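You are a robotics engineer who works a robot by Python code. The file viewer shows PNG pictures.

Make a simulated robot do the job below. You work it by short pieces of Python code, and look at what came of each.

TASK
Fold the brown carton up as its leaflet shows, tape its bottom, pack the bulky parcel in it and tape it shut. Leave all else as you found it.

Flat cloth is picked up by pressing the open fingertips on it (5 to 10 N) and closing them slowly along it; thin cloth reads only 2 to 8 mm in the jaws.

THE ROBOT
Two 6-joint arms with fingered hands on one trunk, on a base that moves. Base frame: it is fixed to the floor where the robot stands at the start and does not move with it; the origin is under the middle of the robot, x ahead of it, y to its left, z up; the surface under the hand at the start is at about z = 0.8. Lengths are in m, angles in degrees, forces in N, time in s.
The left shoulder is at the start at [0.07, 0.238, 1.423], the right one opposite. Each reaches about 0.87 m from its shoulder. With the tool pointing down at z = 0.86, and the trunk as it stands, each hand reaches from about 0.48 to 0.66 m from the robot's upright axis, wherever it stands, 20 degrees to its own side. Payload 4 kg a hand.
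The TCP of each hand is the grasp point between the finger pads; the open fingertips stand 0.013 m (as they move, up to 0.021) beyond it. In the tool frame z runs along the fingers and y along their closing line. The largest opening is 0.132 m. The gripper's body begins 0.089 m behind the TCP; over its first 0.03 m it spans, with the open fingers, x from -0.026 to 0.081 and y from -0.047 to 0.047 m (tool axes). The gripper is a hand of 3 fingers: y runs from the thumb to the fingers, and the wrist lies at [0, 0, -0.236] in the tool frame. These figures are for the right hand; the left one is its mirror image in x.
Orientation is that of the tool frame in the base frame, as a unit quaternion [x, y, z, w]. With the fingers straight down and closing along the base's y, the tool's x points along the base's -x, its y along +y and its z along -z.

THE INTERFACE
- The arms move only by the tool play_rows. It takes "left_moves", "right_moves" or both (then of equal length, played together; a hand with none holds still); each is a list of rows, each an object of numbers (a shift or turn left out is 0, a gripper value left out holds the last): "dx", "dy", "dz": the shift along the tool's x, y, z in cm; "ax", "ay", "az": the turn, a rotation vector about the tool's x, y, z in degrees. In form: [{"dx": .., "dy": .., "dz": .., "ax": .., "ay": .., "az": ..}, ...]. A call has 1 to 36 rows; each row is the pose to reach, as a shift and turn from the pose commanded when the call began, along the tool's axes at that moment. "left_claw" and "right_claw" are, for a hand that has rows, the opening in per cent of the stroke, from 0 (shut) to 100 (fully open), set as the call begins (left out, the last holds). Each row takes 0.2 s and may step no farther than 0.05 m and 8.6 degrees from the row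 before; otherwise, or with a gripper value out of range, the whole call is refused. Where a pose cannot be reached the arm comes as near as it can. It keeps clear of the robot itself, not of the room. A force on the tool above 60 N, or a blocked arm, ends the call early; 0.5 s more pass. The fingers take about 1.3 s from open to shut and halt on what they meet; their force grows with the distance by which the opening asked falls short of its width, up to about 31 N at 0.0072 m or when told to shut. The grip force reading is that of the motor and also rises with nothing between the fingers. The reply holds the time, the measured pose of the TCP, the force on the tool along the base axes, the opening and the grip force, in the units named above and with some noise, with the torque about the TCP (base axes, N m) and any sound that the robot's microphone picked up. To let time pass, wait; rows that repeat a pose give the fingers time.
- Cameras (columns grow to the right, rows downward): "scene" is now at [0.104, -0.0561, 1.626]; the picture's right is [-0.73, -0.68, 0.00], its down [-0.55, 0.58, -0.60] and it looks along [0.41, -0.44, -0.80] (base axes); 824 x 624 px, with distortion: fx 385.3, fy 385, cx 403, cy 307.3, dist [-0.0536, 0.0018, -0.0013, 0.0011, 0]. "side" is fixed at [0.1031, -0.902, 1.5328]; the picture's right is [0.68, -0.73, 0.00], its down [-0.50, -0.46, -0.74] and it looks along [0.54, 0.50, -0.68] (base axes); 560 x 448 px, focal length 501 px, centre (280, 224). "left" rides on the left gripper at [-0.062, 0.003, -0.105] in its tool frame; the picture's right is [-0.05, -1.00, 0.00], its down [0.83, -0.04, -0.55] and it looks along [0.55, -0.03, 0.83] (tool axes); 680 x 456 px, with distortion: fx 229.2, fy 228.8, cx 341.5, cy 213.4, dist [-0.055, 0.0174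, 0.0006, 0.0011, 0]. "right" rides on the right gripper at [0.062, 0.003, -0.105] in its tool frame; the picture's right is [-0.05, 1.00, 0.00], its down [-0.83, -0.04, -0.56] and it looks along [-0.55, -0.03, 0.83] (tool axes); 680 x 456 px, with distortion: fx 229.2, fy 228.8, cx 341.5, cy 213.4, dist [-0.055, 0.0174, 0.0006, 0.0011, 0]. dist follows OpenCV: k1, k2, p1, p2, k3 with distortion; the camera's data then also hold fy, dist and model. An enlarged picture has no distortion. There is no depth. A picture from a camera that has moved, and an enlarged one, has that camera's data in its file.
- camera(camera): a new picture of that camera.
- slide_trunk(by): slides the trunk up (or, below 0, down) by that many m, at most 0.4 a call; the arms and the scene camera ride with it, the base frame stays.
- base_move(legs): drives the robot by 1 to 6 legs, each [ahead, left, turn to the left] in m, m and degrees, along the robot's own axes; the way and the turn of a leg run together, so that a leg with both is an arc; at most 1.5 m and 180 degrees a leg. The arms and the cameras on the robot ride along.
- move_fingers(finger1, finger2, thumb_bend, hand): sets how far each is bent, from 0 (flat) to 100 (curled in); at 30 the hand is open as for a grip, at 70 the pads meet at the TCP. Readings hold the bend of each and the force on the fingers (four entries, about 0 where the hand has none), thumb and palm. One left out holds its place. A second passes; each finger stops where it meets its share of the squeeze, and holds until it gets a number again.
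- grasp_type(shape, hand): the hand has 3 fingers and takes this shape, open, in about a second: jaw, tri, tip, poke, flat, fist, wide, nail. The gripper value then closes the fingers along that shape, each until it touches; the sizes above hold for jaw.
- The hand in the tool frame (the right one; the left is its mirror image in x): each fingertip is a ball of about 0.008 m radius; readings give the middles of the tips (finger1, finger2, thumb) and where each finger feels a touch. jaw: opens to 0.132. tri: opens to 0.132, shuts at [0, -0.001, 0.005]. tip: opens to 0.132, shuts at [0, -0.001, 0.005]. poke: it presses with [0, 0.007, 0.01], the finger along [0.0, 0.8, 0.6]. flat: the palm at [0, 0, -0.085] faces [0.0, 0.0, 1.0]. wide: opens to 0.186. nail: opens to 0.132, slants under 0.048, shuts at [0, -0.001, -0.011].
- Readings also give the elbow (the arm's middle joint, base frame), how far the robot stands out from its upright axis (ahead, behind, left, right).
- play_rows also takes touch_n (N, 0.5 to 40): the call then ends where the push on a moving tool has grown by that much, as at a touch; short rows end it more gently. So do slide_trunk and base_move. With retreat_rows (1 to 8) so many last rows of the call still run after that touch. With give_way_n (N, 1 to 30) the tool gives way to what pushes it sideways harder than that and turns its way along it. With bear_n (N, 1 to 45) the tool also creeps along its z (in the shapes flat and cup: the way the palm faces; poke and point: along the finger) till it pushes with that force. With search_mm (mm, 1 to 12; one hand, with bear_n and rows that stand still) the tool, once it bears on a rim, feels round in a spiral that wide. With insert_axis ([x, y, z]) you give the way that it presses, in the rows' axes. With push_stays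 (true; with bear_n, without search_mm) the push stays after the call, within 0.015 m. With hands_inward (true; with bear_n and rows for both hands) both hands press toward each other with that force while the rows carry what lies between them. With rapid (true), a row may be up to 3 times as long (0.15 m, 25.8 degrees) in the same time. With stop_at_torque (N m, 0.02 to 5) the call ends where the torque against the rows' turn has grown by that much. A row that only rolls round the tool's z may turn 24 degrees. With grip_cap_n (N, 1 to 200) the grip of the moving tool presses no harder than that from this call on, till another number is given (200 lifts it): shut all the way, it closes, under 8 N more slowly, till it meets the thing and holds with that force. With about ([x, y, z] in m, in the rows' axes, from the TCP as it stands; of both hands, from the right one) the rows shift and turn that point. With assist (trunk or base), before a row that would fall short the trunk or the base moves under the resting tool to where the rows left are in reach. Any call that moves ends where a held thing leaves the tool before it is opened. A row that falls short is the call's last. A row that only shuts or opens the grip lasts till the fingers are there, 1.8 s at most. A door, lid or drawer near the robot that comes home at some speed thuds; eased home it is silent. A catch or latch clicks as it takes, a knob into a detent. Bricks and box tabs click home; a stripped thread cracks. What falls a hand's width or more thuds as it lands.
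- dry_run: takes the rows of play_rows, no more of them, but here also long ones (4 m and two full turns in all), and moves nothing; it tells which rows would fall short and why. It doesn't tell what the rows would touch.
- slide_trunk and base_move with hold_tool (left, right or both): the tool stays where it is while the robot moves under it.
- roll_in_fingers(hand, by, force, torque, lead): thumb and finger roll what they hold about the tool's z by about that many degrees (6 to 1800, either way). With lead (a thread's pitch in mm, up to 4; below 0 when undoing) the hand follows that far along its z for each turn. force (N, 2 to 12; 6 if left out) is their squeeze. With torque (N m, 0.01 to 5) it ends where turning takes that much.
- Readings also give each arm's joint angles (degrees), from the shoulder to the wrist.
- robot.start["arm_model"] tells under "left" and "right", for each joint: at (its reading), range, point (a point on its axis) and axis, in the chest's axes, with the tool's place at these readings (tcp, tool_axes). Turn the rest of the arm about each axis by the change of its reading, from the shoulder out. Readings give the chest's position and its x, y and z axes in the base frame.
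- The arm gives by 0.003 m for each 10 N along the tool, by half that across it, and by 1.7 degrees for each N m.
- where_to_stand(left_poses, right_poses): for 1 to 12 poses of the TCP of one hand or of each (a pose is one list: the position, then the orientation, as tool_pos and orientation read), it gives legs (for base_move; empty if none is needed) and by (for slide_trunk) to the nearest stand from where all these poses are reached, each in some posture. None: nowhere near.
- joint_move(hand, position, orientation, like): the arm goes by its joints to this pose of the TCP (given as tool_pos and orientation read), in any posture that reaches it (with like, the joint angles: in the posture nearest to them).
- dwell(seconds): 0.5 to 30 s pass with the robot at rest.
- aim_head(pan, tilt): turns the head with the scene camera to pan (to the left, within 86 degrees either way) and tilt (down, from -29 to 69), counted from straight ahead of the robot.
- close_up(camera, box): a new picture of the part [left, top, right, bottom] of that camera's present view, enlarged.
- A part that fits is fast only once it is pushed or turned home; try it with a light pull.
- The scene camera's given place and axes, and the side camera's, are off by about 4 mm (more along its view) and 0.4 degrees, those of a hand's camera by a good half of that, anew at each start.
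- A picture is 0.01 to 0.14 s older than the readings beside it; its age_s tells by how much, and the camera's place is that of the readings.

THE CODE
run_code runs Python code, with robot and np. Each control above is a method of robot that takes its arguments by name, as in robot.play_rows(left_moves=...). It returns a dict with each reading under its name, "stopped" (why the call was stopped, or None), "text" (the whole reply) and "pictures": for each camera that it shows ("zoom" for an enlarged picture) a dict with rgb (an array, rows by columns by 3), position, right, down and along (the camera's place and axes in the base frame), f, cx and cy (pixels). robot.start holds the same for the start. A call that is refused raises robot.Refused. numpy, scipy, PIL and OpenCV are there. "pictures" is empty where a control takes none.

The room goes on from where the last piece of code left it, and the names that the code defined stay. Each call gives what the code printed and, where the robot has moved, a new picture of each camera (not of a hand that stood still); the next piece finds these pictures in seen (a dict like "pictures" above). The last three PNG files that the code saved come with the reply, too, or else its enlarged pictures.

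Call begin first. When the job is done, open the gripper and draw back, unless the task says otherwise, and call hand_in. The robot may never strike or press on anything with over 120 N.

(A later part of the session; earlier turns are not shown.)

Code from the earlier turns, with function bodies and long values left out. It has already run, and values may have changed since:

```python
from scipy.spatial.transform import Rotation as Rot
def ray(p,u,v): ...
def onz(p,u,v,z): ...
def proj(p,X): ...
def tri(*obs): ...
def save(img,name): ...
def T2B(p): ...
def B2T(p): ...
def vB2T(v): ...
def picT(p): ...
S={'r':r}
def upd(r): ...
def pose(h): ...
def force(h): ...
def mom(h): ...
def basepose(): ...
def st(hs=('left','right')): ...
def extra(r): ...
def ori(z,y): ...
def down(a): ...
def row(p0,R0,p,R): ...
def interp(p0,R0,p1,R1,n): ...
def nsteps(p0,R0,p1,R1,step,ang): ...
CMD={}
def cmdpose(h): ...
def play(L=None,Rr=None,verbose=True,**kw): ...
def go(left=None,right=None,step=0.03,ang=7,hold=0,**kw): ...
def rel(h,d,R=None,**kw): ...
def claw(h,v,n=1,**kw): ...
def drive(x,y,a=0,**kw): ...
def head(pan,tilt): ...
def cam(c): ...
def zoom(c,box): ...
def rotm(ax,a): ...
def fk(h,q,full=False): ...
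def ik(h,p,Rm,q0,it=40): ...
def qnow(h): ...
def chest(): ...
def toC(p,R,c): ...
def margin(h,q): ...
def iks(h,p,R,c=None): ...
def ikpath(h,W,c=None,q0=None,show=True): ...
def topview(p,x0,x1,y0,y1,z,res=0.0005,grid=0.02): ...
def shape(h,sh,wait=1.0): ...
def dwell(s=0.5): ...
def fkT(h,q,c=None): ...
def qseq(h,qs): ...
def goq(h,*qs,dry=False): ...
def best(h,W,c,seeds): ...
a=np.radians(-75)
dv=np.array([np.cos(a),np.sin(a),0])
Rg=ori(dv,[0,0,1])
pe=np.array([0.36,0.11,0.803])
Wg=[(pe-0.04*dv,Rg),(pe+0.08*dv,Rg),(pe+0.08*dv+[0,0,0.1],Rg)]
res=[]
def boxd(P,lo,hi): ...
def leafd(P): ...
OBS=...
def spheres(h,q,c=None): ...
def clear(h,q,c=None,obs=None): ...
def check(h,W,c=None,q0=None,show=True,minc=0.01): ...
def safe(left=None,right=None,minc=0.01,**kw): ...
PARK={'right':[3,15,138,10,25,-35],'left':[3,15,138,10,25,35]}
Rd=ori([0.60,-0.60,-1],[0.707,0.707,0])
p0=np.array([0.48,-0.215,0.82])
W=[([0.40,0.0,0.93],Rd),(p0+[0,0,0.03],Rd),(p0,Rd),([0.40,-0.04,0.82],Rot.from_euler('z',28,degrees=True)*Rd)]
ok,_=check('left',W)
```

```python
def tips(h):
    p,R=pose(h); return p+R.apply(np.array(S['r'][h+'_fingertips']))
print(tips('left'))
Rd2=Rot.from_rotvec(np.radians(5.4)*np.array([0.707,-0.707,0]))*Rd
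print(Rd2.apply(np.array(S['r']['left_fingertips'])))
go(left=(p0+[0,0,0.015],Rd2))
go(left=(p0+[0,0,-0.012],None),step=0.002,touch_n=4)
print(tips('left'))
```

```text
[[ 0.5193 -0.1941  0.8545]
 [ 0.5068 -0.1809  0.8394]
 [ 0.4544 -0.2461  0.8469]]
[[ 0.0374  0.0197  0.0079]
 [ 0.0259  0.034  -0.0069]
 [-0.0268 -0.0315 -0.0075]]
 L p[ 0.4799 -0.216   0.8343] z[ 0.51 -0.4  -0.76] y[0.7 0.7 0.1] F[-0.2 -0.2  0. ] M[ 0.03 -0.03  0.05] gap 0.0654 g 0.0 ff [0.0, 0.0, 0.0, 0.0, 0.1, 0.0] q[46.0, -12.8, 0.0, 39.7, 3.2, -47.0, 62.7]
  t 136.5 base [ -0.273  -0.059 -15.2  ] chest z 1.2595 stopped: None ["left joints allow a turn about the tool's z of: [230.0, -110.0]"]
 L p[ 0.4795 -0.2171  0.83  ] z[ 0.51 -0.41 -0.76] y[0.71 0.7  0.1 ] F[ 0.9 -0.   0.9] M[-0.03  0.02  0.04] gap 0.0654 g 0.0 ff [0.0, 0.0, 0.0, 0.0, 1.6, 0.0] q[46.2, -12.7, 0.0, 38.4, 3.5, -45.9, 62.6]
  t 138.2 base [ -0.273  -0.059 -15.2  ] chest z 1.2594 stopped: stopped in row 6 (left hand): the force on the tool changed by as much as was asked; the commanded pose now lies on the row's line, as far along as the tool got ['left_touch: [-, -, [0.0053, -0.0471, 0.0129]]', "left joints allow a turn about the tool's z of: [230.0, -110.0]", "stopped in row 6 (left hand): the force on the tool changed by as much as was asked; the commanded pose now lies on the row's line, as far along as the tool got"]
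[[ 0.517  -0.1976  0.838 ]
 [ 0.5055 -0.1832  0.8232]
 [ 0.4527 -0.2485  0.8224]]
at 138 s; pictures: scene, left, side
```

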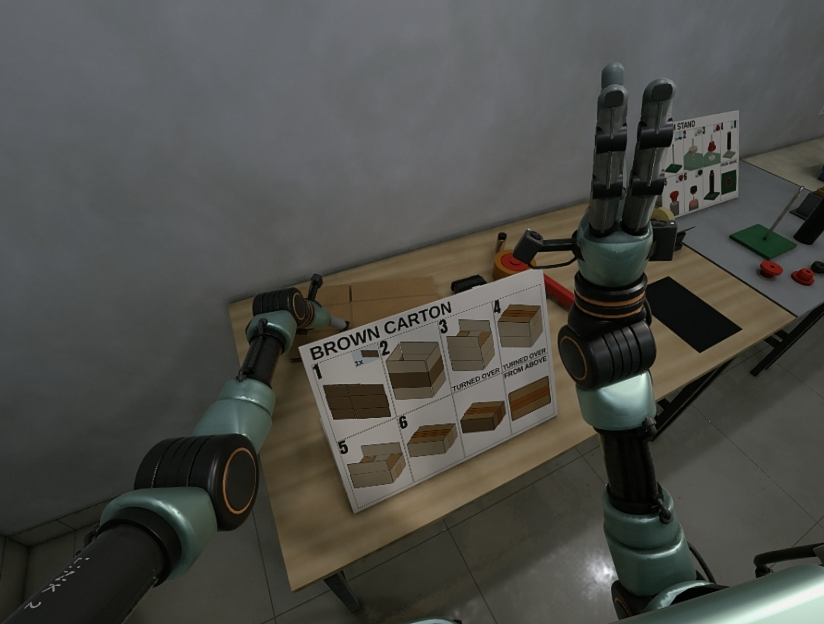

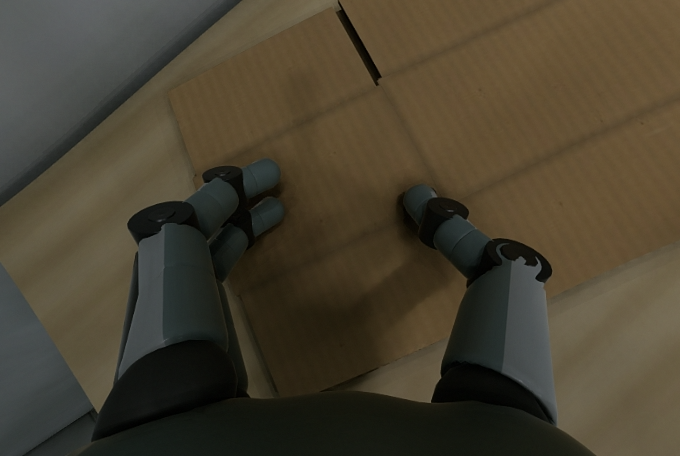

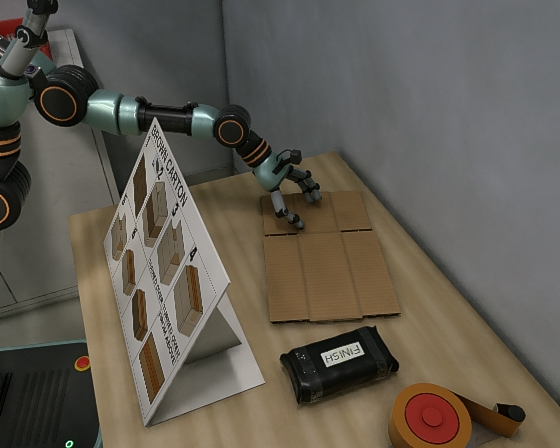

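```python
def touches(h):
    r=S['r']; out=[]
    t=r.get(h+'_touch')
    if t is None: return None
    p,R=pose(h)
    return [None if (x is None or isinstance(x,str)) else (p+R.apply(np.array(x,float))).round(4).tolist() for x in t]
print(S['r'].get('left_touch'))
pl,Rl=pose('left')
for dz in (0.002,0.004,0.006):
    go(left=(pl-[0,0,dz],Rd2),hold=2)
    if force('left')[2]>7: break
pl,Rl=cmdpose('left')
go(left=(pl+[-0.008,0.02,0],Rd2),step=0.005)
```

```text
[None, None, [0.0053, -0.0471, 0.0129]]
 L p[ 0.4783 -0.2159  0.8291] z[ 0.51 -0.41 -0.76] y[0.7 0.7 0.1] F[-0.3  0.6  5.2] M[-0.16  0.11 -0.02] gap 0.065 g 0.1 ff [0.1, 0.0, 0.1, 0.0, 4.5, 0.0] q[46.2, -12.7, 0.0, 38.3, 3.6, -45.7, 62.6]
  t 139.0 base [ -0.273  -0.059 -15.2  ] chest z 1.2601 stopped: None ['left_mean force: [0.53, -0.07, 4.01]', 'left_touch: [-, -, [0.005, -0.0462, 0.0129]]', 'right_mean force: [-0.17, -0.13, -0.17]', "left joints allow a turn about the tool's z of: [230.0, -110.0]"]
 L p[ 0.4796 -0.2156  0.8305] z[ 0.51 -0.41 -0.75] y[0.7  0.7  0.09] F[-1.4  1.8  7.2] M[-0.23  0.2  -0.04] gap 0.0658 g 0.0 ff [0.1, 0.0, 0.0, 0.0, 6.5, 0.1] q[46.6, -12.5, 0.0, 37.6, 4.3, -45.4, 62.2]
  t 139.9 base [ -0.273  -0.059 -15.2  ] chest z 1.2601 stopped: None ['left_mean force: [-0.04, 1.39, 7.01]', 'left_touch: [-, -, [0.0051, -0.0469, 0.0142]]', 'right_mean force: [0.06, 0.36, -0.01]', "left joints allow a turn about the tool's z of: [230.0, -110.0]"]
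 L p[ 0.4712 -0.1969  0.8299] z[ 0.51 -0.41 -0.76] y[0.7  0.71 0.09] F[ 0.3 -2.3  5.1] M[-0.18  0.11  0.09] gap 0.066 g 0.0 ff [0.0, 0.0, 0.1, 0.0, 5.2, 0.1] q[41.2, -11.7, 0.0, 47.3, 4.6, -50.1, 61.4]
  t 141.6 base [ -0.273  -0.059 -15.2  ] chest z 1.2601 stopped: None ['left_touch: [-, -, [0.0047, -0.0475, 0.0135]]', "left joints allow a turn about the tool's z of: [230.0, -110.0]"]
at 142 s; pictures: scene, left, side
```

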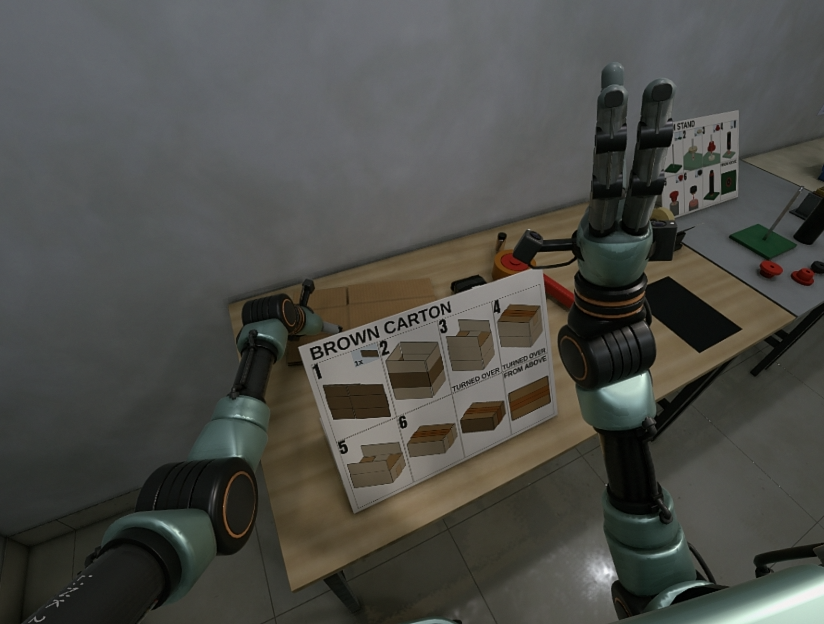

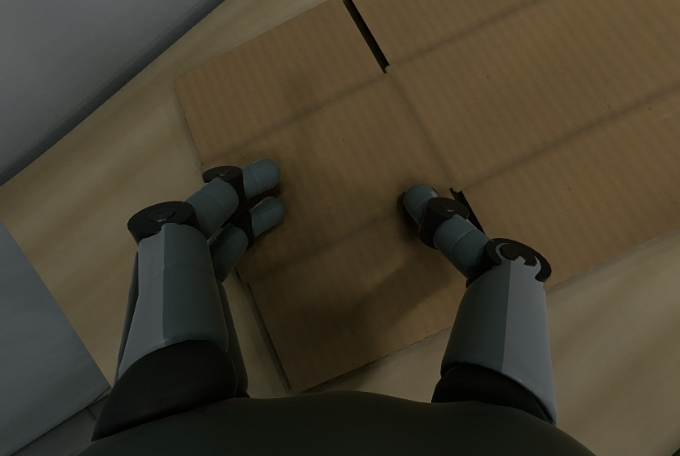

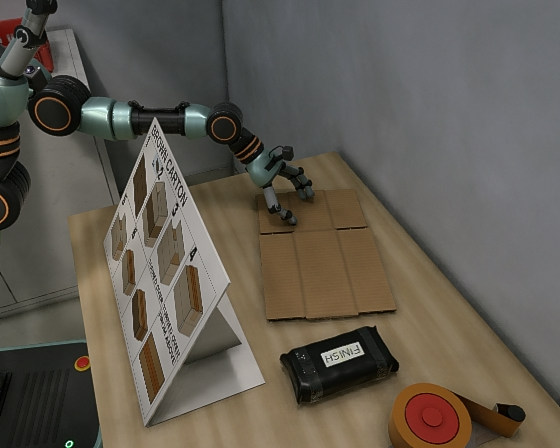

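```python
rel('left',[0,0,0.02],verbose=False)
upd(robot.play_rows(left_moves=[{}]*5,left_claw=100))
Rd3=Rot.from_rotvec(np.radians(1.5)*np.array([0.707,-0.707,0]))*Rd
go(left=([0.468,-0.215,0.84],Rd3))
go(left=([0.468,-0.215,0.805],None),step=0.002,touch_n=4)
print(tips('left'),touches('left'))
pl,Rl=pose('left')
for dz in (0.002,0.004,0.006):
    go(left=(pl-[0,0,dz],Rd3),hold=2)
    if force('left')[2]>5.5: break
print(tips('left'),touches('left'))
pl,Rl=cmdpose('left')
go(left=(pl+[-0.012,0.03,0],Rd3),step=0.005)
```

```text
L p[ 0.4688 -0.215   0.8408] z[ 0.47 -0.45 -0.76] y[0.71 0.71 0.03] F[ 0.7 -0.5 -0.5] M[ 0.01 -0.03 -0.04] gap 0.1316 g 0.2 ff [0.0, 0.1, 0.1, 0.0, 0.0, 0.0] q[43.2, -12.3, 0.0, 46.0, 7.3, -51.9, 62.6]
  t 144.8 base [ -0.273  -0.059 -15.2  ] chest z 1.2603 stopped: None ["left joints allow a turn about the tool's z of: [230.0, -110.0]"]
 L p[ 0.4689 -0.2155  0.826 ] z[ 0.47 -0.45 -0.76] y[0.71 0.71 0.02] F[0.6 0.7 2.6] M[-0.05  0.04  0.01] gap 0.1322 g 0.0 ff [0.1, 0.4, 0.0, 0.0, 1.2, 0.0] q[44.1, -12.0, 0.0, 41.5, 8.4, -48.2, 61.7]
  t 147.4 base [ -0.273  -0.059 -15.2  ] chest z 1.2603 stopped: stopped in row 11 (left hand): the force on the tool changed by as much as was asked; the commanded pose now lies on the row's line, as far along as the tool got ['left_touch: [-, [0.0157, 0.074, 0.0108], [0.005, -0.0814, 0.0112]]', "left joints allow a turn about the tool's z of: [230.0, -110.0]", "stopped in row 11 (left hand): the force on the tool changed by as much as was asked; the commanded pose now lies on the row's line, as far along as the tool got"]
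[[ 0.53   -0.171   0.8313]
 [ 0.5171 -0.1589  0.8157]
 [ 0.4174 -0.2697  0.8217]] [None, [0.518, -0.1595, 0.8091], [0.4141, -0.2755, 0.8126]]
 L p[ 0.4688 -0.215   0.8258] z[ 0.47 -0.44 -0.76] y[0.7  0.71 0.02] F[ 1.  -0.5  2.9] M[-0.1   0.1   0.04] gap 0.1322 g 0.1 ff [0.1, 1.1, 0.0, 0.0, 2.4, 0.0] q[44.5, -12.0, 0.0, 40.9, 8.1, -48.6, 62.0]
  t 148.2 base [ -0.273  -0.059 -15.2  ] chest z 1.2603 stopped: None ['left_mean force: [0.54, -0.69, 3.9]', 'left_touch: [-, [0.0165, 0.0775, 0.0108], [0.0058, -0.0825, 0.0109]]', 'right_mean force: [-0.51, 0.3, 0.38]', "left joints allow a turn about the tool's z of: [230.0, -110.0]"]
 L p[ 0.4688 -0.2152  0.8255] z[ 0.47 -0.45 -0.76] y[0.71 0.71 0.02] F[0.8 0.7 7.8] M[-0.15  0.15 -0.06] gap 0.1312 g 0.0 ff [0.1, 2.2, 0.0, 0.1, 4.8, 0.1] q[44.6, -11.9, 0.0, 40.5, 8.2, -48.2, 61.9]
  t 148.9 base [ -0.273  -0.059 -15.2  ] chest z 1.2598 stopped: None ['left_mean force: [0.51, -0.08, 6.48]', 'left_touch: [-, [0.0158, 0.0788, 0.0111], [0.0048, -0.0827, 0.01]]', 'right_mean force: [-0.13, -0.15, -0.44]', "left joints allow a turn about the tool's z of: [230.0, -110.0]"]
[[ 0.5298 -0.1706  0.8307]
 [ 0.5169 -0.1585  0.8153]
 [ 0.4167 -0.2707  0.8205]] [None, [0.5212, -0.1556, 0.8084], [0.4126, -0.2756, 0.8131]]
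 L p[ 0.4562 -0.1878  0.8257] z[ 0.47 -0.45 -0.76] y[0.71 0.71 0.02] F[ 1.7 -3.   6.9] M[-0.36  0.29  0.23] gap 0.1314 g 0.1 ff [0.0, 0.2, 0.1, 0.1, 5.6, 0.0] q[37.8, -10.3, 0.0, 52.9, 9.6, -54.1, 60.3]
  t 151.0 base [ -0.273  -0.059 -15.2  ] chest z 1.2597 stopped: None ['left_touch: [-, -, [0.0051, -0.0827, 0.0109]]', "left joints allow a turn about the tool's z of: [230.0, -110.0]"]
at 151 s; pictures: scene, left, side
```

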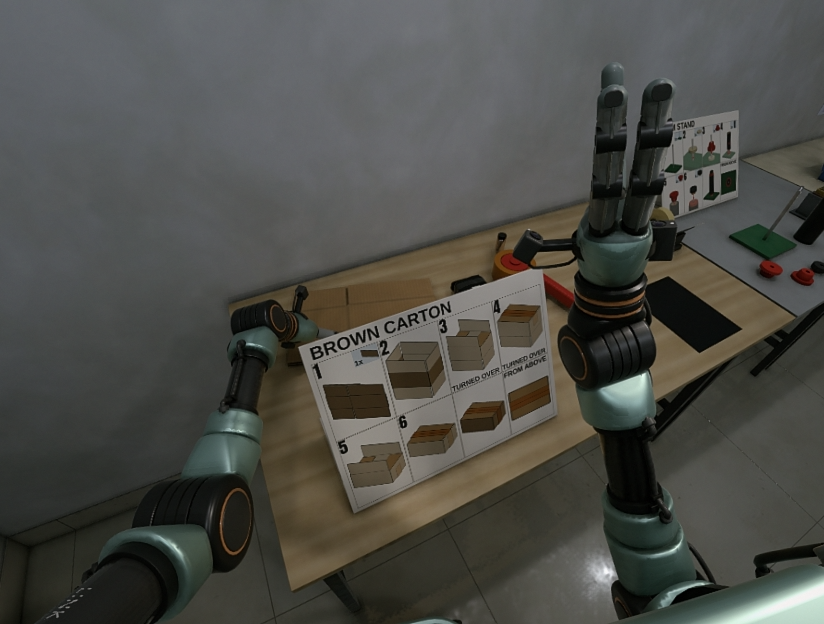

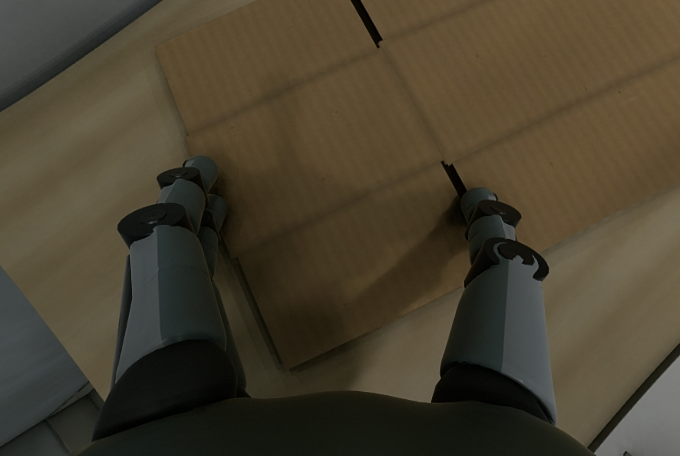

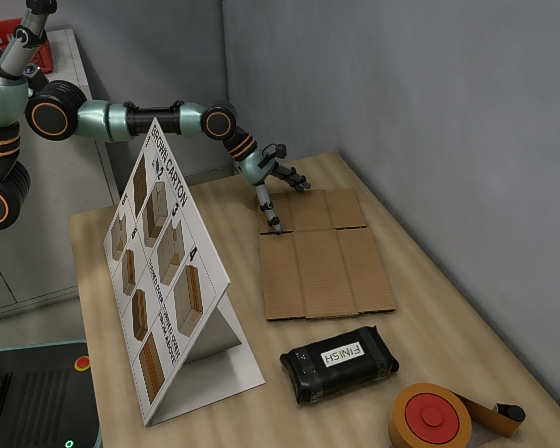

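```python
rel('left',[0,0,0.025],verbose=False)
shape('left','wide',1.0)
Rd4=Rot.from_rotvec(np.radians(6.5)*np.array([0.707,-0.707,0]))*Rd
ft=np.array(S['r']['left_fingertips']); print(Rd4.apply(ft))
tgt=np.array([0.455,-0.225,0.835])-Rd4.apply(ft[2]); print(tgt)
safe(left=(tgt,Rd4))
go(left=(tgt-[0,0,0.03],None),step=0.002,touch_n=4)
print(tips('left'),touches('left'))
pl,Rl=pose('left')
for dz in (0.002,0.004,0.006,0.008):
    go(left=(pl-[0,0,dz],Rd4),hold=2,verbose=False)
    if force('left')[2]>4.5: break
st('left')
pl,Rl=cmdpose('left')
go(left=(pl+[-0.012,0.03,0],Rd4),step=0.005)
```

```text
[[ 0.071   0.0696  0.0297]
 [ 0.0598  0.0838  0.0134]
 [-0.0802 -0.0651  0.0007]]
[ 0.5352 -0.1599  0.8343]
    l [ 0.535 -0.16   0.834] q [ 64.  -6.   6.  17. -32.  51.] err 0.009 mg 4 jump 20 clear (0.051, 'leaflet')
Traceback (most recent call last):
  File "code27", line 7, in <module>
    safe(left=(tgt,Rd4))
    ~~~~^^^^^^^^^^^^^^^^
  File "code22", line 38, in safe
    if not ok: raise RuntimeError('path check failed')
               ^^^^^^^^^^^^^^^^^^^^^^^^^^^^^^^^^^^^^^^
RuntimeError: path check failed
at 154 s; pictures: scene, left, side
```

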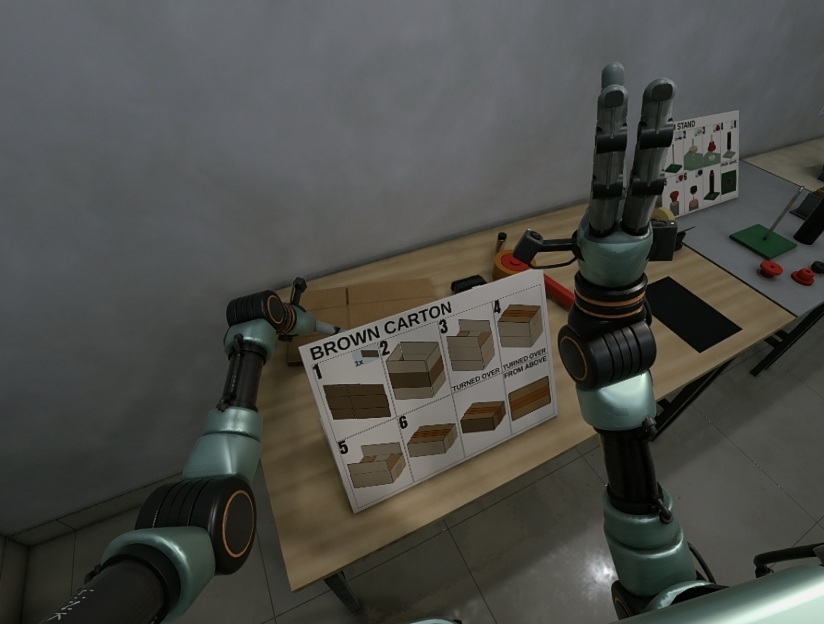

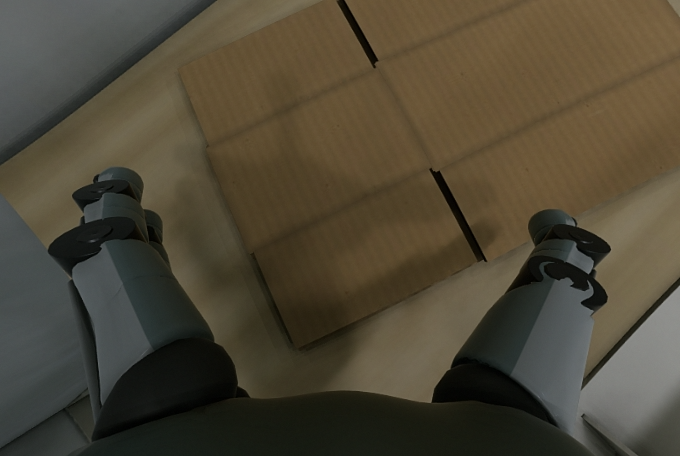

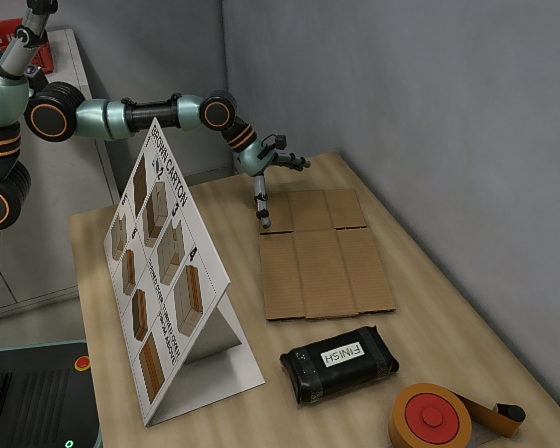

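```python
Rd4=Rot.from_rotvec(np.radians(2.0)*np.array([0.707,-0.707,0]))*Rd
print(Rd4.apply(ft))
tgt=np.array([0.472,-0.235,0.83])
safe(left=(tgt,Rd4))
go(left=(tgt-[0,0,0.03],None),step=0.002,touch_n=4)
print(tips('left'),touches('left'))
pl,Rl=pose('left')
for dz in (0.002,0.004,0.006,0.008):
    go(left=(pl-[0,0,dz],Rd4),hold=2,verbose=False)
    if force('left')[2]>4.5: break
st('left')
pl,Rl=cmdpose('left')
go(left=(pl+[-0.012,0.03,0],Rd4),step=0.005)
```

```text
[[ 0.0724  0.071   0.0218]
 [ 0.0603  0.0844  0.0054]
 [-0.0799 -0.0649  0.0088]]
    l [ 0.472 -0.235  0.83 ] q [ 49. -13.  32.   6. -44.  64.] err 0.000 mg 10 jump 11 clear (0.016, 'leaflet')
 L p[ 0.4708 -0.2347  0.8302] z[ 0.47 -0.44 -0.76] y[0.71 0.7  0.03] F[ 0.   1.4 -0.3] M[0.03 0.03 0.04] gap 0.1858 g 0.2 ff [0.1, 0.0, 0.0, 0.1, 0.0, 0.1] q[48.2, -13.5, 0.0, 34.7, 6.2, -45.5, 63.4]
  t 154.5 base [ -0.273  -0.059 -15.2  ] chest z 1.2604 stopped: None ["left joints allow a turn about the tool's z of: [230.0, -110.0]"]
 L p[ 0.4738 -0.2376  0.8111] z[ 0.47 -0.45 -0.76] y[0.71 0.7  0.03] F[-0.6 -0.6  1.7] M[-0.05  0.12 -0.01] gap 0.1855 g 0.0 ff [0.1, 0.1, 0.0, 0.1, 1.6, 0.0] q[53.0, -12.8, 0.0, 22.4, 9.1, -38.1, 61.7]
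  t 157.8 base [ -0.273  -0.059 -15.2  ] chest z 1.2603 stopped: stopped in row 14 (left hand): the force on the tool changed by as much as was asked; the commanded pose now lies on the row's line, as far along as the tool got ['left_touch: [-, -, [0.0053, -0.1034, -0.0098]]', "left joints allow a turn about the tool's z of: [230.0, -110.0]", "stopped in row 14 (left hand): the force on the tool changed by as much as was asked; the commanded pose now lies on the row's line, as far along as the tool got"]
[[ 0.5468 -0.1669  0.8321]
 [ 0.5349 -0.1528  0.8161]
 [ 0.3936 -0.3019  0.8207]] [None, None, [0.3929, -0.3029, 0.8123]]
 L p[ 0.4737 -0.2373  0.8114] z[ 0.48 -0.44 -0.76] y[0.71 0.71 0.03] F[0.7 0.1 4.6] M[-0.34  0.43 -0.02] gap 0.1855 g 0.0 ff [0.0, 0.0, 0.0, 0.0, 5.2, 0.0] q[52.9, -13.0, 0.0, 22.5, 8.3, -37.9, 62.2]
  t 158.5 base [ -0.273  -0.059 -15.2  ] chest z 1.2606 stopped: None ['left_mean force: [-0.38, 0.33, 4.86]', 'left_touch: [-, -, [0.0049, -0.1077, -0.01]]', 'right_mean force: [-0.16, -0.56, 0.2]', "left joints allow a turn about the tool's z of: [230.0, -110.0]"]
 L p[ 0.4613 -0.2064  0.8098] z[ 0.48 -0.44 -0.76] y[0.7  0.72 0.03] F[-0.8 -1.4  3.6] M[-0.23  0.32  0.11] gap 0.1859 g 0.1 ff [0.0, 0.1, 0.0, 0.1, 4.0, 0.0] q[41.4, -11.8, 0.0, 43.8, 7.4, -48.0, 61.8]
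  t 160.2 base [ -0.273  -0.059 -15.2  ] chest z 1.2606 stopped: None ['left_touch: [-, -, [0.0052, -0.1071, -0.0109]]', "left joints allow a turn about the tool's z of: [230.0, -110.0]"]
at 160 s; pictures: scene, left, side
```

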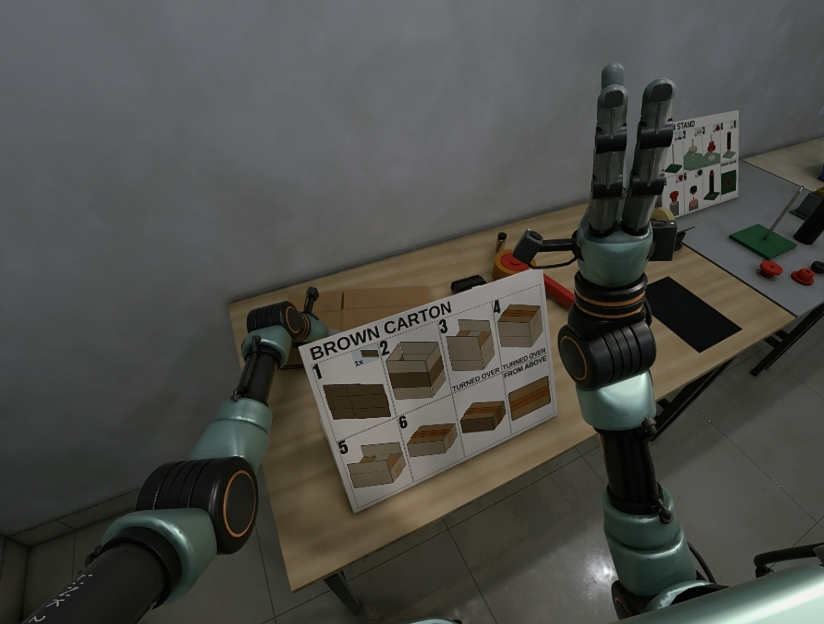

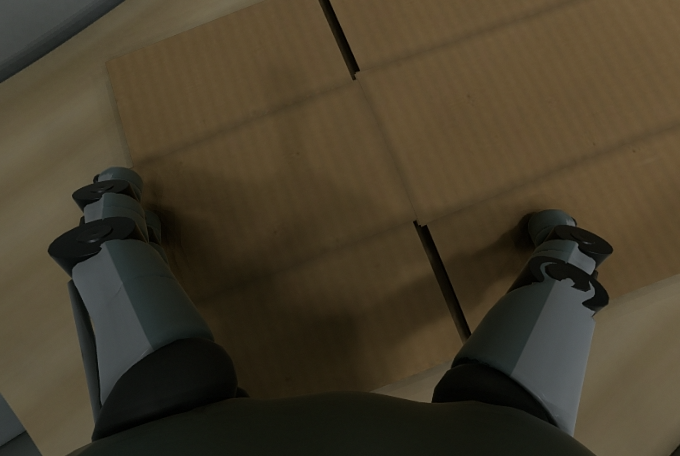

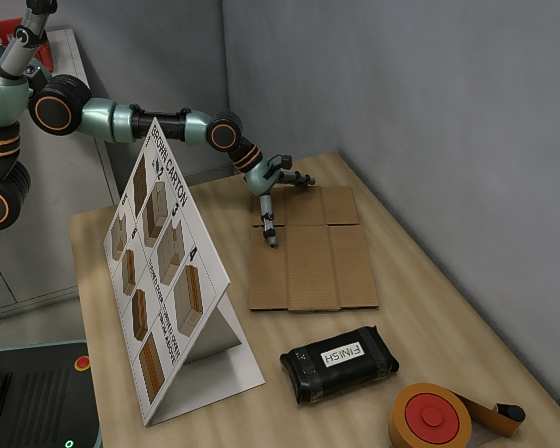

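```python
def about(p,R,pt,dR,d=(0,0,0)):
    pt=np.array(pt,float); return pt+np.array(d)+dR.apply(p-pt), dR*R
def Rz(a): return Rot.from_euler('z',a,degrees=True)
def Rx(a): return Rot.from_euler('x',a,degrees=True)
def Ry(a): return Rot.from_euler('y',a,degrees=True)
pl,Rl=cmdpose('left'); th=tips('left')[2]
p1,R1=about(pl,Rl,th,Rot.from_rotvec(np.radians(-1.3)*np.array([0.707,-0.707,0])))
go(left=(p1,R1),hold=2)
W=[about(p1,R1,th,Rz(22*t),np.array([0.36-th[0],-0.17-th[1],0])*t) for t in (0.25,0.5,0.75,1)]
safe(left=W,step=0.008,ang=2)
print(tips('left'))
```

```text
L p[ 0.4612 -0.2061  0.8093] z[ 0.47 -0.45 -0.76] y[0.7  0.71 0.02] F[-1.  -0.9  5.6] M[-0.03  0.09  0.13] gap 0.1853 g 0.0 ff [0.0, 2.6, 0.1, 0.0, 2.8, 0.1] q[41.9, -11.3, 0.0, 42.6, 9.3, -47.6, 60.7]
  t 161.0 base [ -0.273  -0.059 -15.2  ] chest z 1.2618 stopped: None ['left_mean force: [-2.09, -0.83, 5.7]', 'left_touch: [-, [0.0162, 0.1026, -0.0083], [0.0049, -0.1048, -0.0093]]', 'right_mean force: [0.05, -0.09, -0.08]', "left joints allow a turn about the tool's z of: [230.0, -110.0]"]
    l [ 0.45  -0.175  0.807] q [ 35. -11.  53.   6. -51.  67.] err 0.000 mg 12 jump 6 clear (0.043, 'leaflet')
    l [ 0.437 -0.143  0.807] q [ 29. -10.  64.   2. -54.  72.] err 0.000 mg 13 jump 6 clear (0.053, 'leaflet')
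    l [ 0.423 -0.111  0.807] q [ 23.  -9.  73.  -1. -56.  77.] err 0.000 mg 13 jump 5 clear (0.053, 'table')
    l [ 0.41  -0.081  0.807] q [ 18.  -8.  80.  -4. -58.  83.] err 0.000 mg 14 jump 4 clear (0.053, 'table')
 L p[ 0.4074 -0.0793  0.8084] z[ 0.6  -0.25 -0.76] y[0.39 0.92 0.01] F[ 0.2 -1.6  3.6] M[-0.25  0.15  0.06] gap 0.1857 g 0.0 ff [0.0, 0.0, 0.1, 0.0, 3.1, 0.1] q[17.1, -8.3, 0.0, 82.3, -3.5, -59.3, 82.2]
  t 165.4 base [ -0.273  -0.059 -15.2  ] chest z 1.2618 stopped: None ['left_touch: [-, -, [0.0047, -0.1045, -0.0095]]', "left joints allow a turn about the tool's z of: [250.0, -90.0]"]
[[ 0.4482  0.0142  0.8276]
 [ 0.4311  0.0223  0.8116]
 [ 0.3577 -0.1691  0.8199]]
at 165 s; pictures: scene, left, side
```

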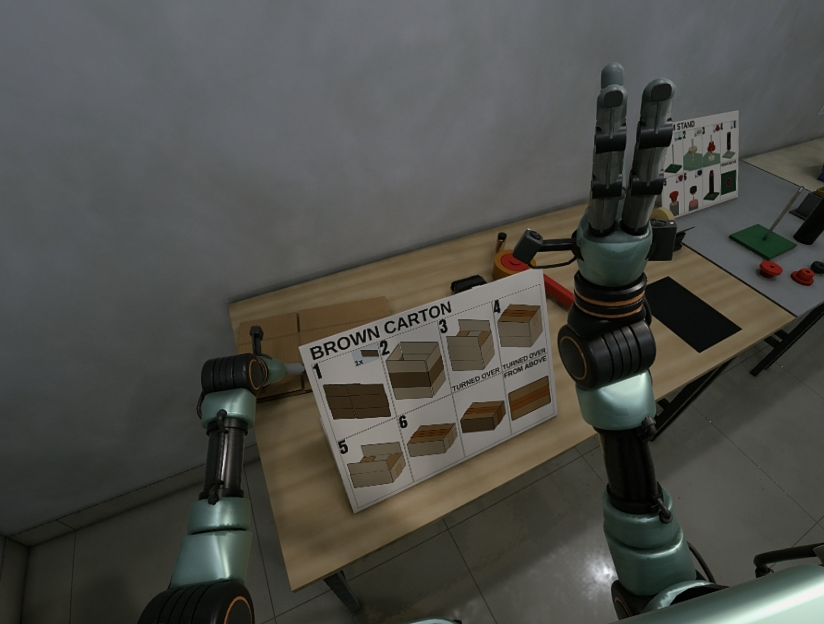

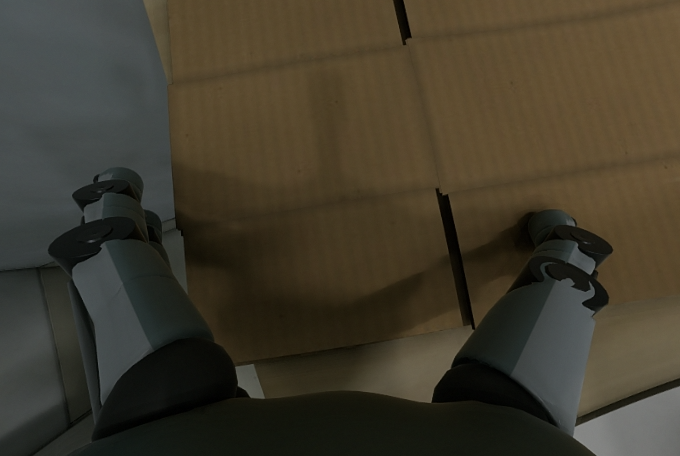

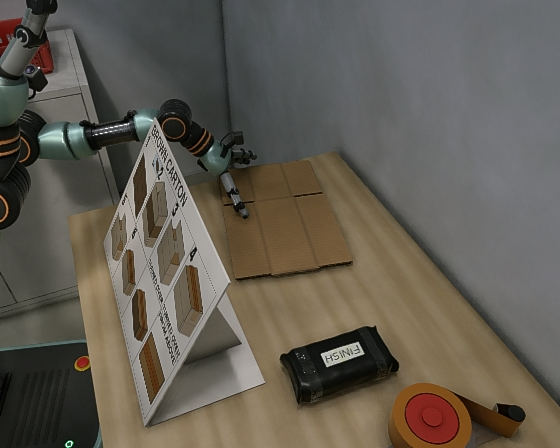

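```python
Ls=picT(seen['left']); SD=picT(seen['side'])
for n,(u,v) in dict(sn=(438,189),sf=(404,44),wl_n=(176,229)).items(): print(n,onz(Ls,u,v,0.811))
for n,(u,v) in dict(fl=(309,160),fr=(353,263),nr=(236,279)).items(): print(n,onz(SD,u,v,0.808))
rel('left',[0,0,0.025],verbose=False)
pl,Rl=pose('left')
R5=Rz(-10)*Rot.from_rotvec(np.radians(5)*Rz(22).apply([0.707,-0.707,0]))*Rl
print(R5.apply(ft))
tgt=np.array([0.465,-0.150,0.84])-R5.apply(ft[2]); print(tgt)
check('left',[(tgt,R5),(tgt-[0,0,0.025],R5),(tgt+[-0.06,0.11,-0.025],R5)])
```

```text
sn [ 0.3959 -0.1284  0.811 ]
sf [ 0.4826 -0.1455  0.811 ]
wl_n [0.4242 0.0073 0.811 ]
fl [ 0.5747 -0.0269  0.808 ]
fr [ 0.5058 -0.3749  0.808 ]
nr [ 0.2799 -0.3246  0.808 ]
[[ 0.0551  0.0829  0.029 ]
 [ 0.0411  0.0945  0.0127]
 [-0.0649 -0.0804  0.0015]]
[ 0.5299 -0.0696  0.8385]
    l [ 0.53  -0.07   0.839] q [ 43.  -1.  47.   8. -50.  67.] err 0.000 mg 16 jump 8 clear (0.075, 'leaflet')
    l [ 0.53  -0.07   0.814] q [ 44.  -1.  40.   9. -45.  66.] err 0.000 mg 22 jump 4 clear (0.06, 'table')
    l [0.47  0.04  0.814] q [ 24.  11.  73.  21. -57.  64.] err 0.000 mg 24 jump 7 clear (0.06, 'table')
at 167 s; pictures: scene, left, side
```

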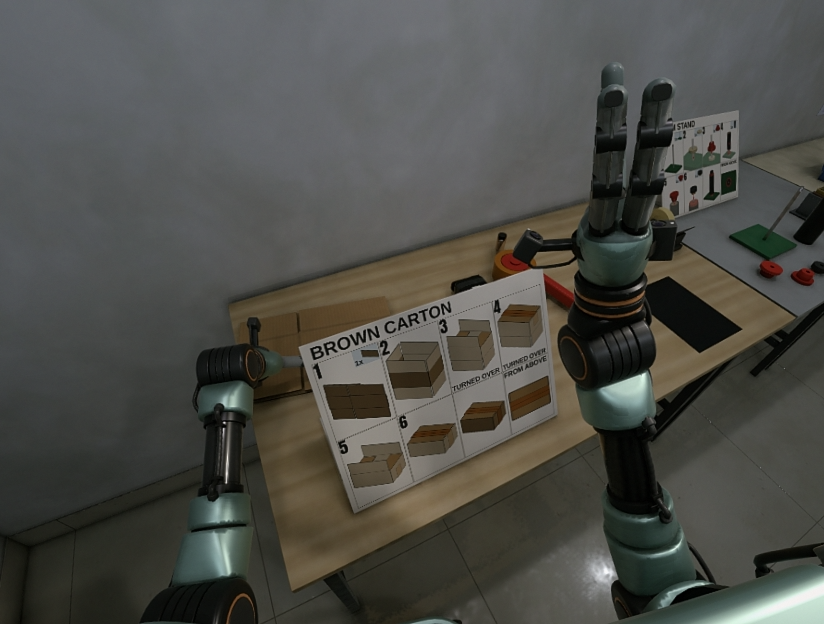

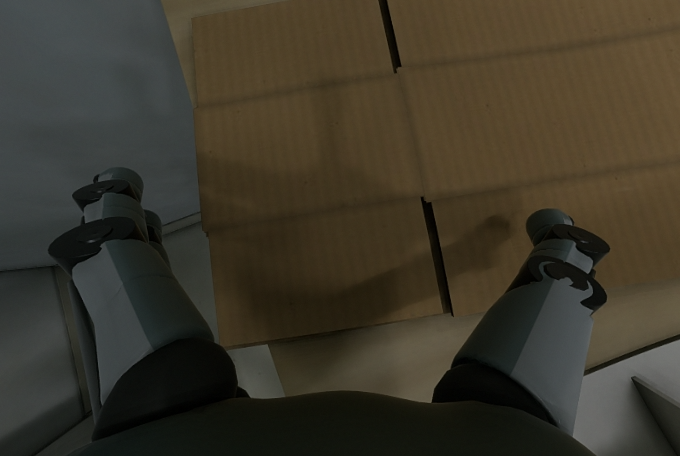

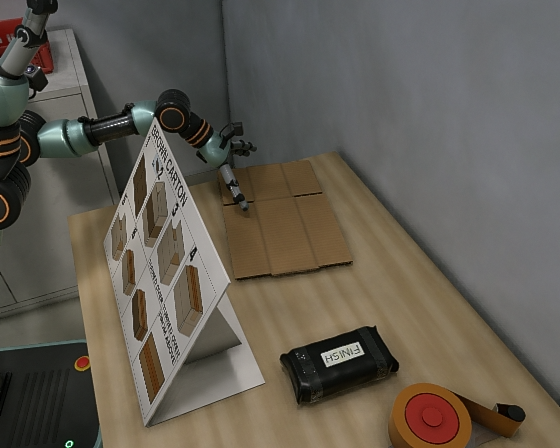

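```python
def press(h,R,f=4.5,down_by=0.03,d=(0,0,-1)):
    d=np.array(d,float); p,_=pose(h)
    go(**{h:(p+d*down_by,R)},step=0.002,touch_n=3,verbose=False)
    p,_=pose(h)
    for dz in (0.0015,0.003,0.0045,0.006,0.008,0.01):
        CMD.pop(h,None) if dz==0.0015 else None
        go(**{h:(p+d*dz,R)},hold=2,verbose=False)
        if -force(h)@d>f: break
    st(h)
tgt=np.array([0.475,-0.150,0.84])-R5.apply(ft[2])
safe(left=(tgt,R5))
press('left',R5,4)
pl,Rl=cmdpose('left')
go(left=(pl+[-0.035,0.105,0],R5),step=0.008)
rel('left',[0,0,0.04])
```

```text
l [ 0.54  -0.07   0.839] q [ 46.  -0.  41.   9. -48.  67.] err 0.000 mg 16 jump 10 clear (0.076, 'leaflet')
 L p[ 0.54   -0.0697  0.8392] z[ 0.58 -0.28 -0.76] y[0.54 0.84 0.1 ] F[ 0.2  0.3 -0.6] M[-0.03  0.01 -0.01] gap 0.1854 g 0.0 ff [0.0, 0.0, 0.0, 0.0, 0.1, 0.1] q[45.5, -0.5, 0.0, 43.3, 8.6, -49.1, 67.1]
  t 168.2 base [ -0.273  -0.059 -15.2  ] chest z 1.2611 stopped: None ["left joints allow a turn about the tool's z of: [240.0, -100.0]"]
 L p[ 0.5418 -0.07    0.8173] z[ 0.58 -0.29 -0.76] y[0.54 0.84 0.09] F[0.6 0.2 5.3] M[-0.43  0.38  0.08] gap 0.1856 g 0.0 ff [0.1, 0.1, 0.0, 0.1, 5.4, 0.0] q[46.9, -0.3, 0.0, 36.6, 10.4, -43.7, 65.4]
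  t 173.4 base [ -0.273  -0.059 -15.2  ] chest z 1.2604 stopped: None ['left_mean force: [1.67, 1.04, 5.2]', 'left_touch: [-, -, [0.0051, -0.1101, -0.0113]]', 'right_mean force: [0.15, -0.03, -0.08]', "left joints allow a turn about the tool's z of: [230.0, -100.0]"]
 L p[0.5047 0.0324 0.8173] z[ 0.59 -0.29 -0.76] y[0.54 0.84 0.1 ] F[-0.6 -1.7  4.3] M[-0.38  0.28  0.12] gap 0.1856 g 0.0 ff [0.0, 0.0, 0.0, 0.0, 4.2, 0.0] q[30.9, 10.2, 0.0, 62.8, 21.4, -54.9, 62.0]
  t 176.7 base [ -0.273  -0.059 -15.2  ] chest z 1.2604 stopped: None ['left_touch: [-, -, [0.0039, -0.1094, -0.0113]]', "left joints allow a turn about the tool's z of: [230.0, -110.0]"]
 L p[0.5044 0.0342 0.8546] z[ 0.59 -0.28 -0.76] y[0.54 0.83 0.11] F[ 0.1  0.2 -0.3] M[ 0.01 -0.    0.  ] gap 0.1852 g 0.0 ff [0.0, 0.0, 0.0, 0.1, 0.1, 0.1] q[30.6, 10.9, 0.0, 69.8, 20.0, -61.2, 64.2]
  t 177.6 base [ -0.273  -0.059 -15.2  ] chest z 1.2604 stopped: None ["left joints allow a turn about the tool's z of: [230.0, -100.0]"]
at 178 s; pictures: scene, left, side
```

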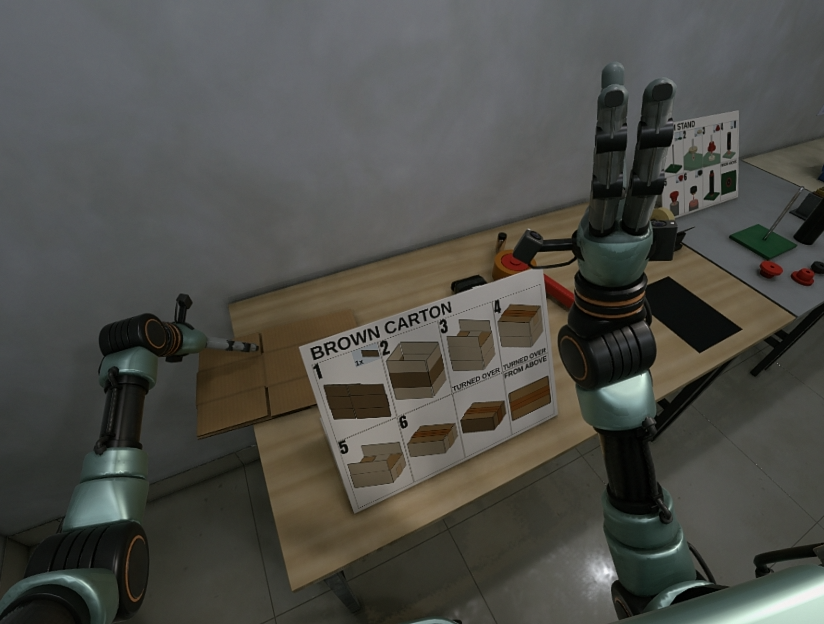

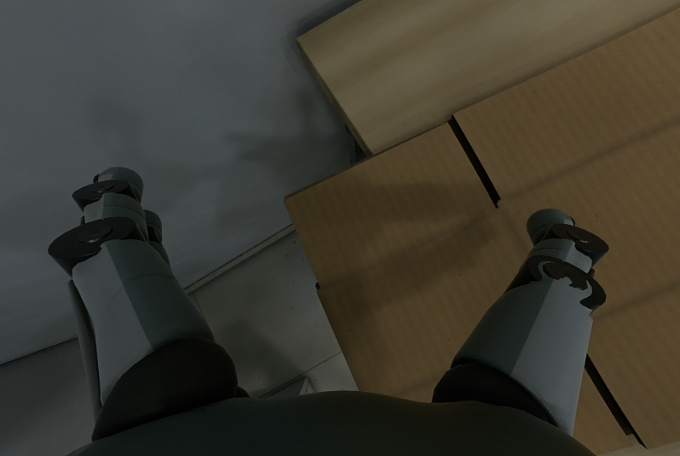

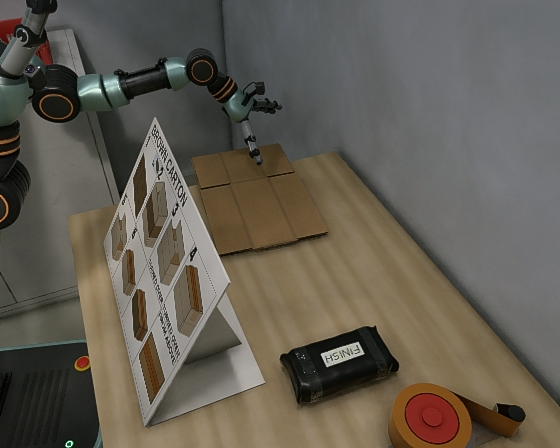

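```python
Ls=picT(seen['left']); SD=picT(seen['side']); Sc=picT(seen['scene'])
print('fl',onz(Ls,284,197,0.808),tri((Ls,284,197),(SD,280,144)))
print('wl far',onz(Ls,317,286,0.808)); print('sf',onz(Ls,497,207,0.811),onz(Ls,451,117,0.811))
print('nl',onz(Sc,196,436,0.808),onz(SD,191,157,0.808),'fr',onz(SD,328,233,0.808),'fl',onz(SD,280,144,0.808))
shape('left','jaw',0)
Rg=ori([0,-1,0],[0,0,1]); pe=np.array([0.392,0.105,0.805])
Wg=[(pe+[0,0.035,0],Rg),(pe+[0,-0.08,0],Rg),(pe+[0,-0.08,0.1],Rg)]
res=[]
for bx in (-0.30,-0.27):
  for by in (-0.06,0.0,0.06,0.12):
    for hd in (0,-8,-15,-25):
      for cz in (1.05,1.1,1.15,1.2):
        b=best('left',Wg,[bx,by,cz,hd],[[40,15,40,90,-80,-100]])
        if b: res.append((round(b[0]),bx,by,hd,cz,b[1][1].round(0).tolist(),min(clear('left',q,[bx,by,cz,hd],{k:OBS[k] for k in ('cab','leaflet')}) for q in b[1]),clear('right',qnow('right'),[bx,by,cz,hd])))
for x in sorted(res,reverse=True)[:14]: print(x)
```

```text
fl [0.5378 0.0706 0.808 ] (array([0.5386, 0.0713, 0.8044]), [0.0004, 0.0004])
wl far [0.4685 0.0815 0.808 ]
sf [ 0.4513 -0.0556  0.811 ] [ 0.5237 -0.0669  0.811 ]
nl [0.3086 0.1028 0.808 ] [0.3088 0.0993 0.808 ] fr [ 0.4993 -0.2793  0.808 ] fl [0.5361 0.0662 0.808 ]
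(37, -0.27, 0.12, -25, 1.05, [27.0, 21.0, 69.0, 107.0, -73.0, -83.0], (0.023, 'cab'), (0.119, 'table'))
(34, -0.27, 0.12, -25, 1.1, [27.0, 19.0, 59.0, 108.0, -75.0, -92.0], (0.042, 'cab'), (0.152, 'table'))
(33, -0.27, 0.06, -25, 1.05, [23.0, 29.0, 69.0, 115.0, -75.0, -85.0], (0.05, 'cab'), (0.119, 'table'))
(32, -0.3, 0.12, -25, 1.05, [34.0, 21.0, 58.0, 106.0, -76.0, -87.0], (0.047, 'cab'), (0.141, 'table'))
(29, -0.27, 0.12, -15, 1.05, [38.0, 8.0, 54.0, 95.0, -79.0, -87.0], (0.061, 'cab'), (0.072, 'table'))
(29, -0.27, 0.12, -25, 1.15, [30.0, 18.0, 46.0, 108.0, -78.0, -103.0], (0.066, 'cab'), (0.184, 'table'))
(29, -0.3, 0.12, -25, 1.1, [35.0, 19.0, 46.0, 107.0, -78.0, -97.0], (0.067, 'cab'), (0.175, 'table'))
(28, -0.27, 0.06, -25, 1.1, [24.0, 26.0, 60.0, 115.0, -78.0, -93.0], (0.073, 'cab'), (0.152, 'table'))
(27, -0.27, 0.12, -15, 1.1, [40.0, 7.0, 42.0, 97.0, -80.0, -98.0], (0.072, 'cab'), (0.105, 'table'))
(27, -0.3, 0.06, -25, 1.05, [31.0, 28.0, 59.0, 113.0, -79.0, -88.0], (0.079, 'cab'), (0.141, 'table'))
(26, -0.27, 0.0, -25, 1.05, [20.0, 36.0, 68.0, 123.0, -78.0, -88.0], (0.089, 'cab'), (0.119, 'table'))
(26, -0.3, 0.12, -15, 1.05, [47.0, 8.0, 39.0, 96.0, -81.0, -94.0], (0.077, 'cab'), (0.095, 'table'))
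(24, -0.27, 0.06, -15, 1.05, [36.0, 14.0, 56.0, 101.0, -83.0, -87.0], (0.089, 'cab'), (0.072, 'table'))
(23, -0.27, 0.06, -25, 1.15, [27.0, 24.0, 47.0, 113.0, -82.0, -103.0], (0.102, 'cab'), (0.184, 'table'))
at 178 s; pictures: scene, left, side
```

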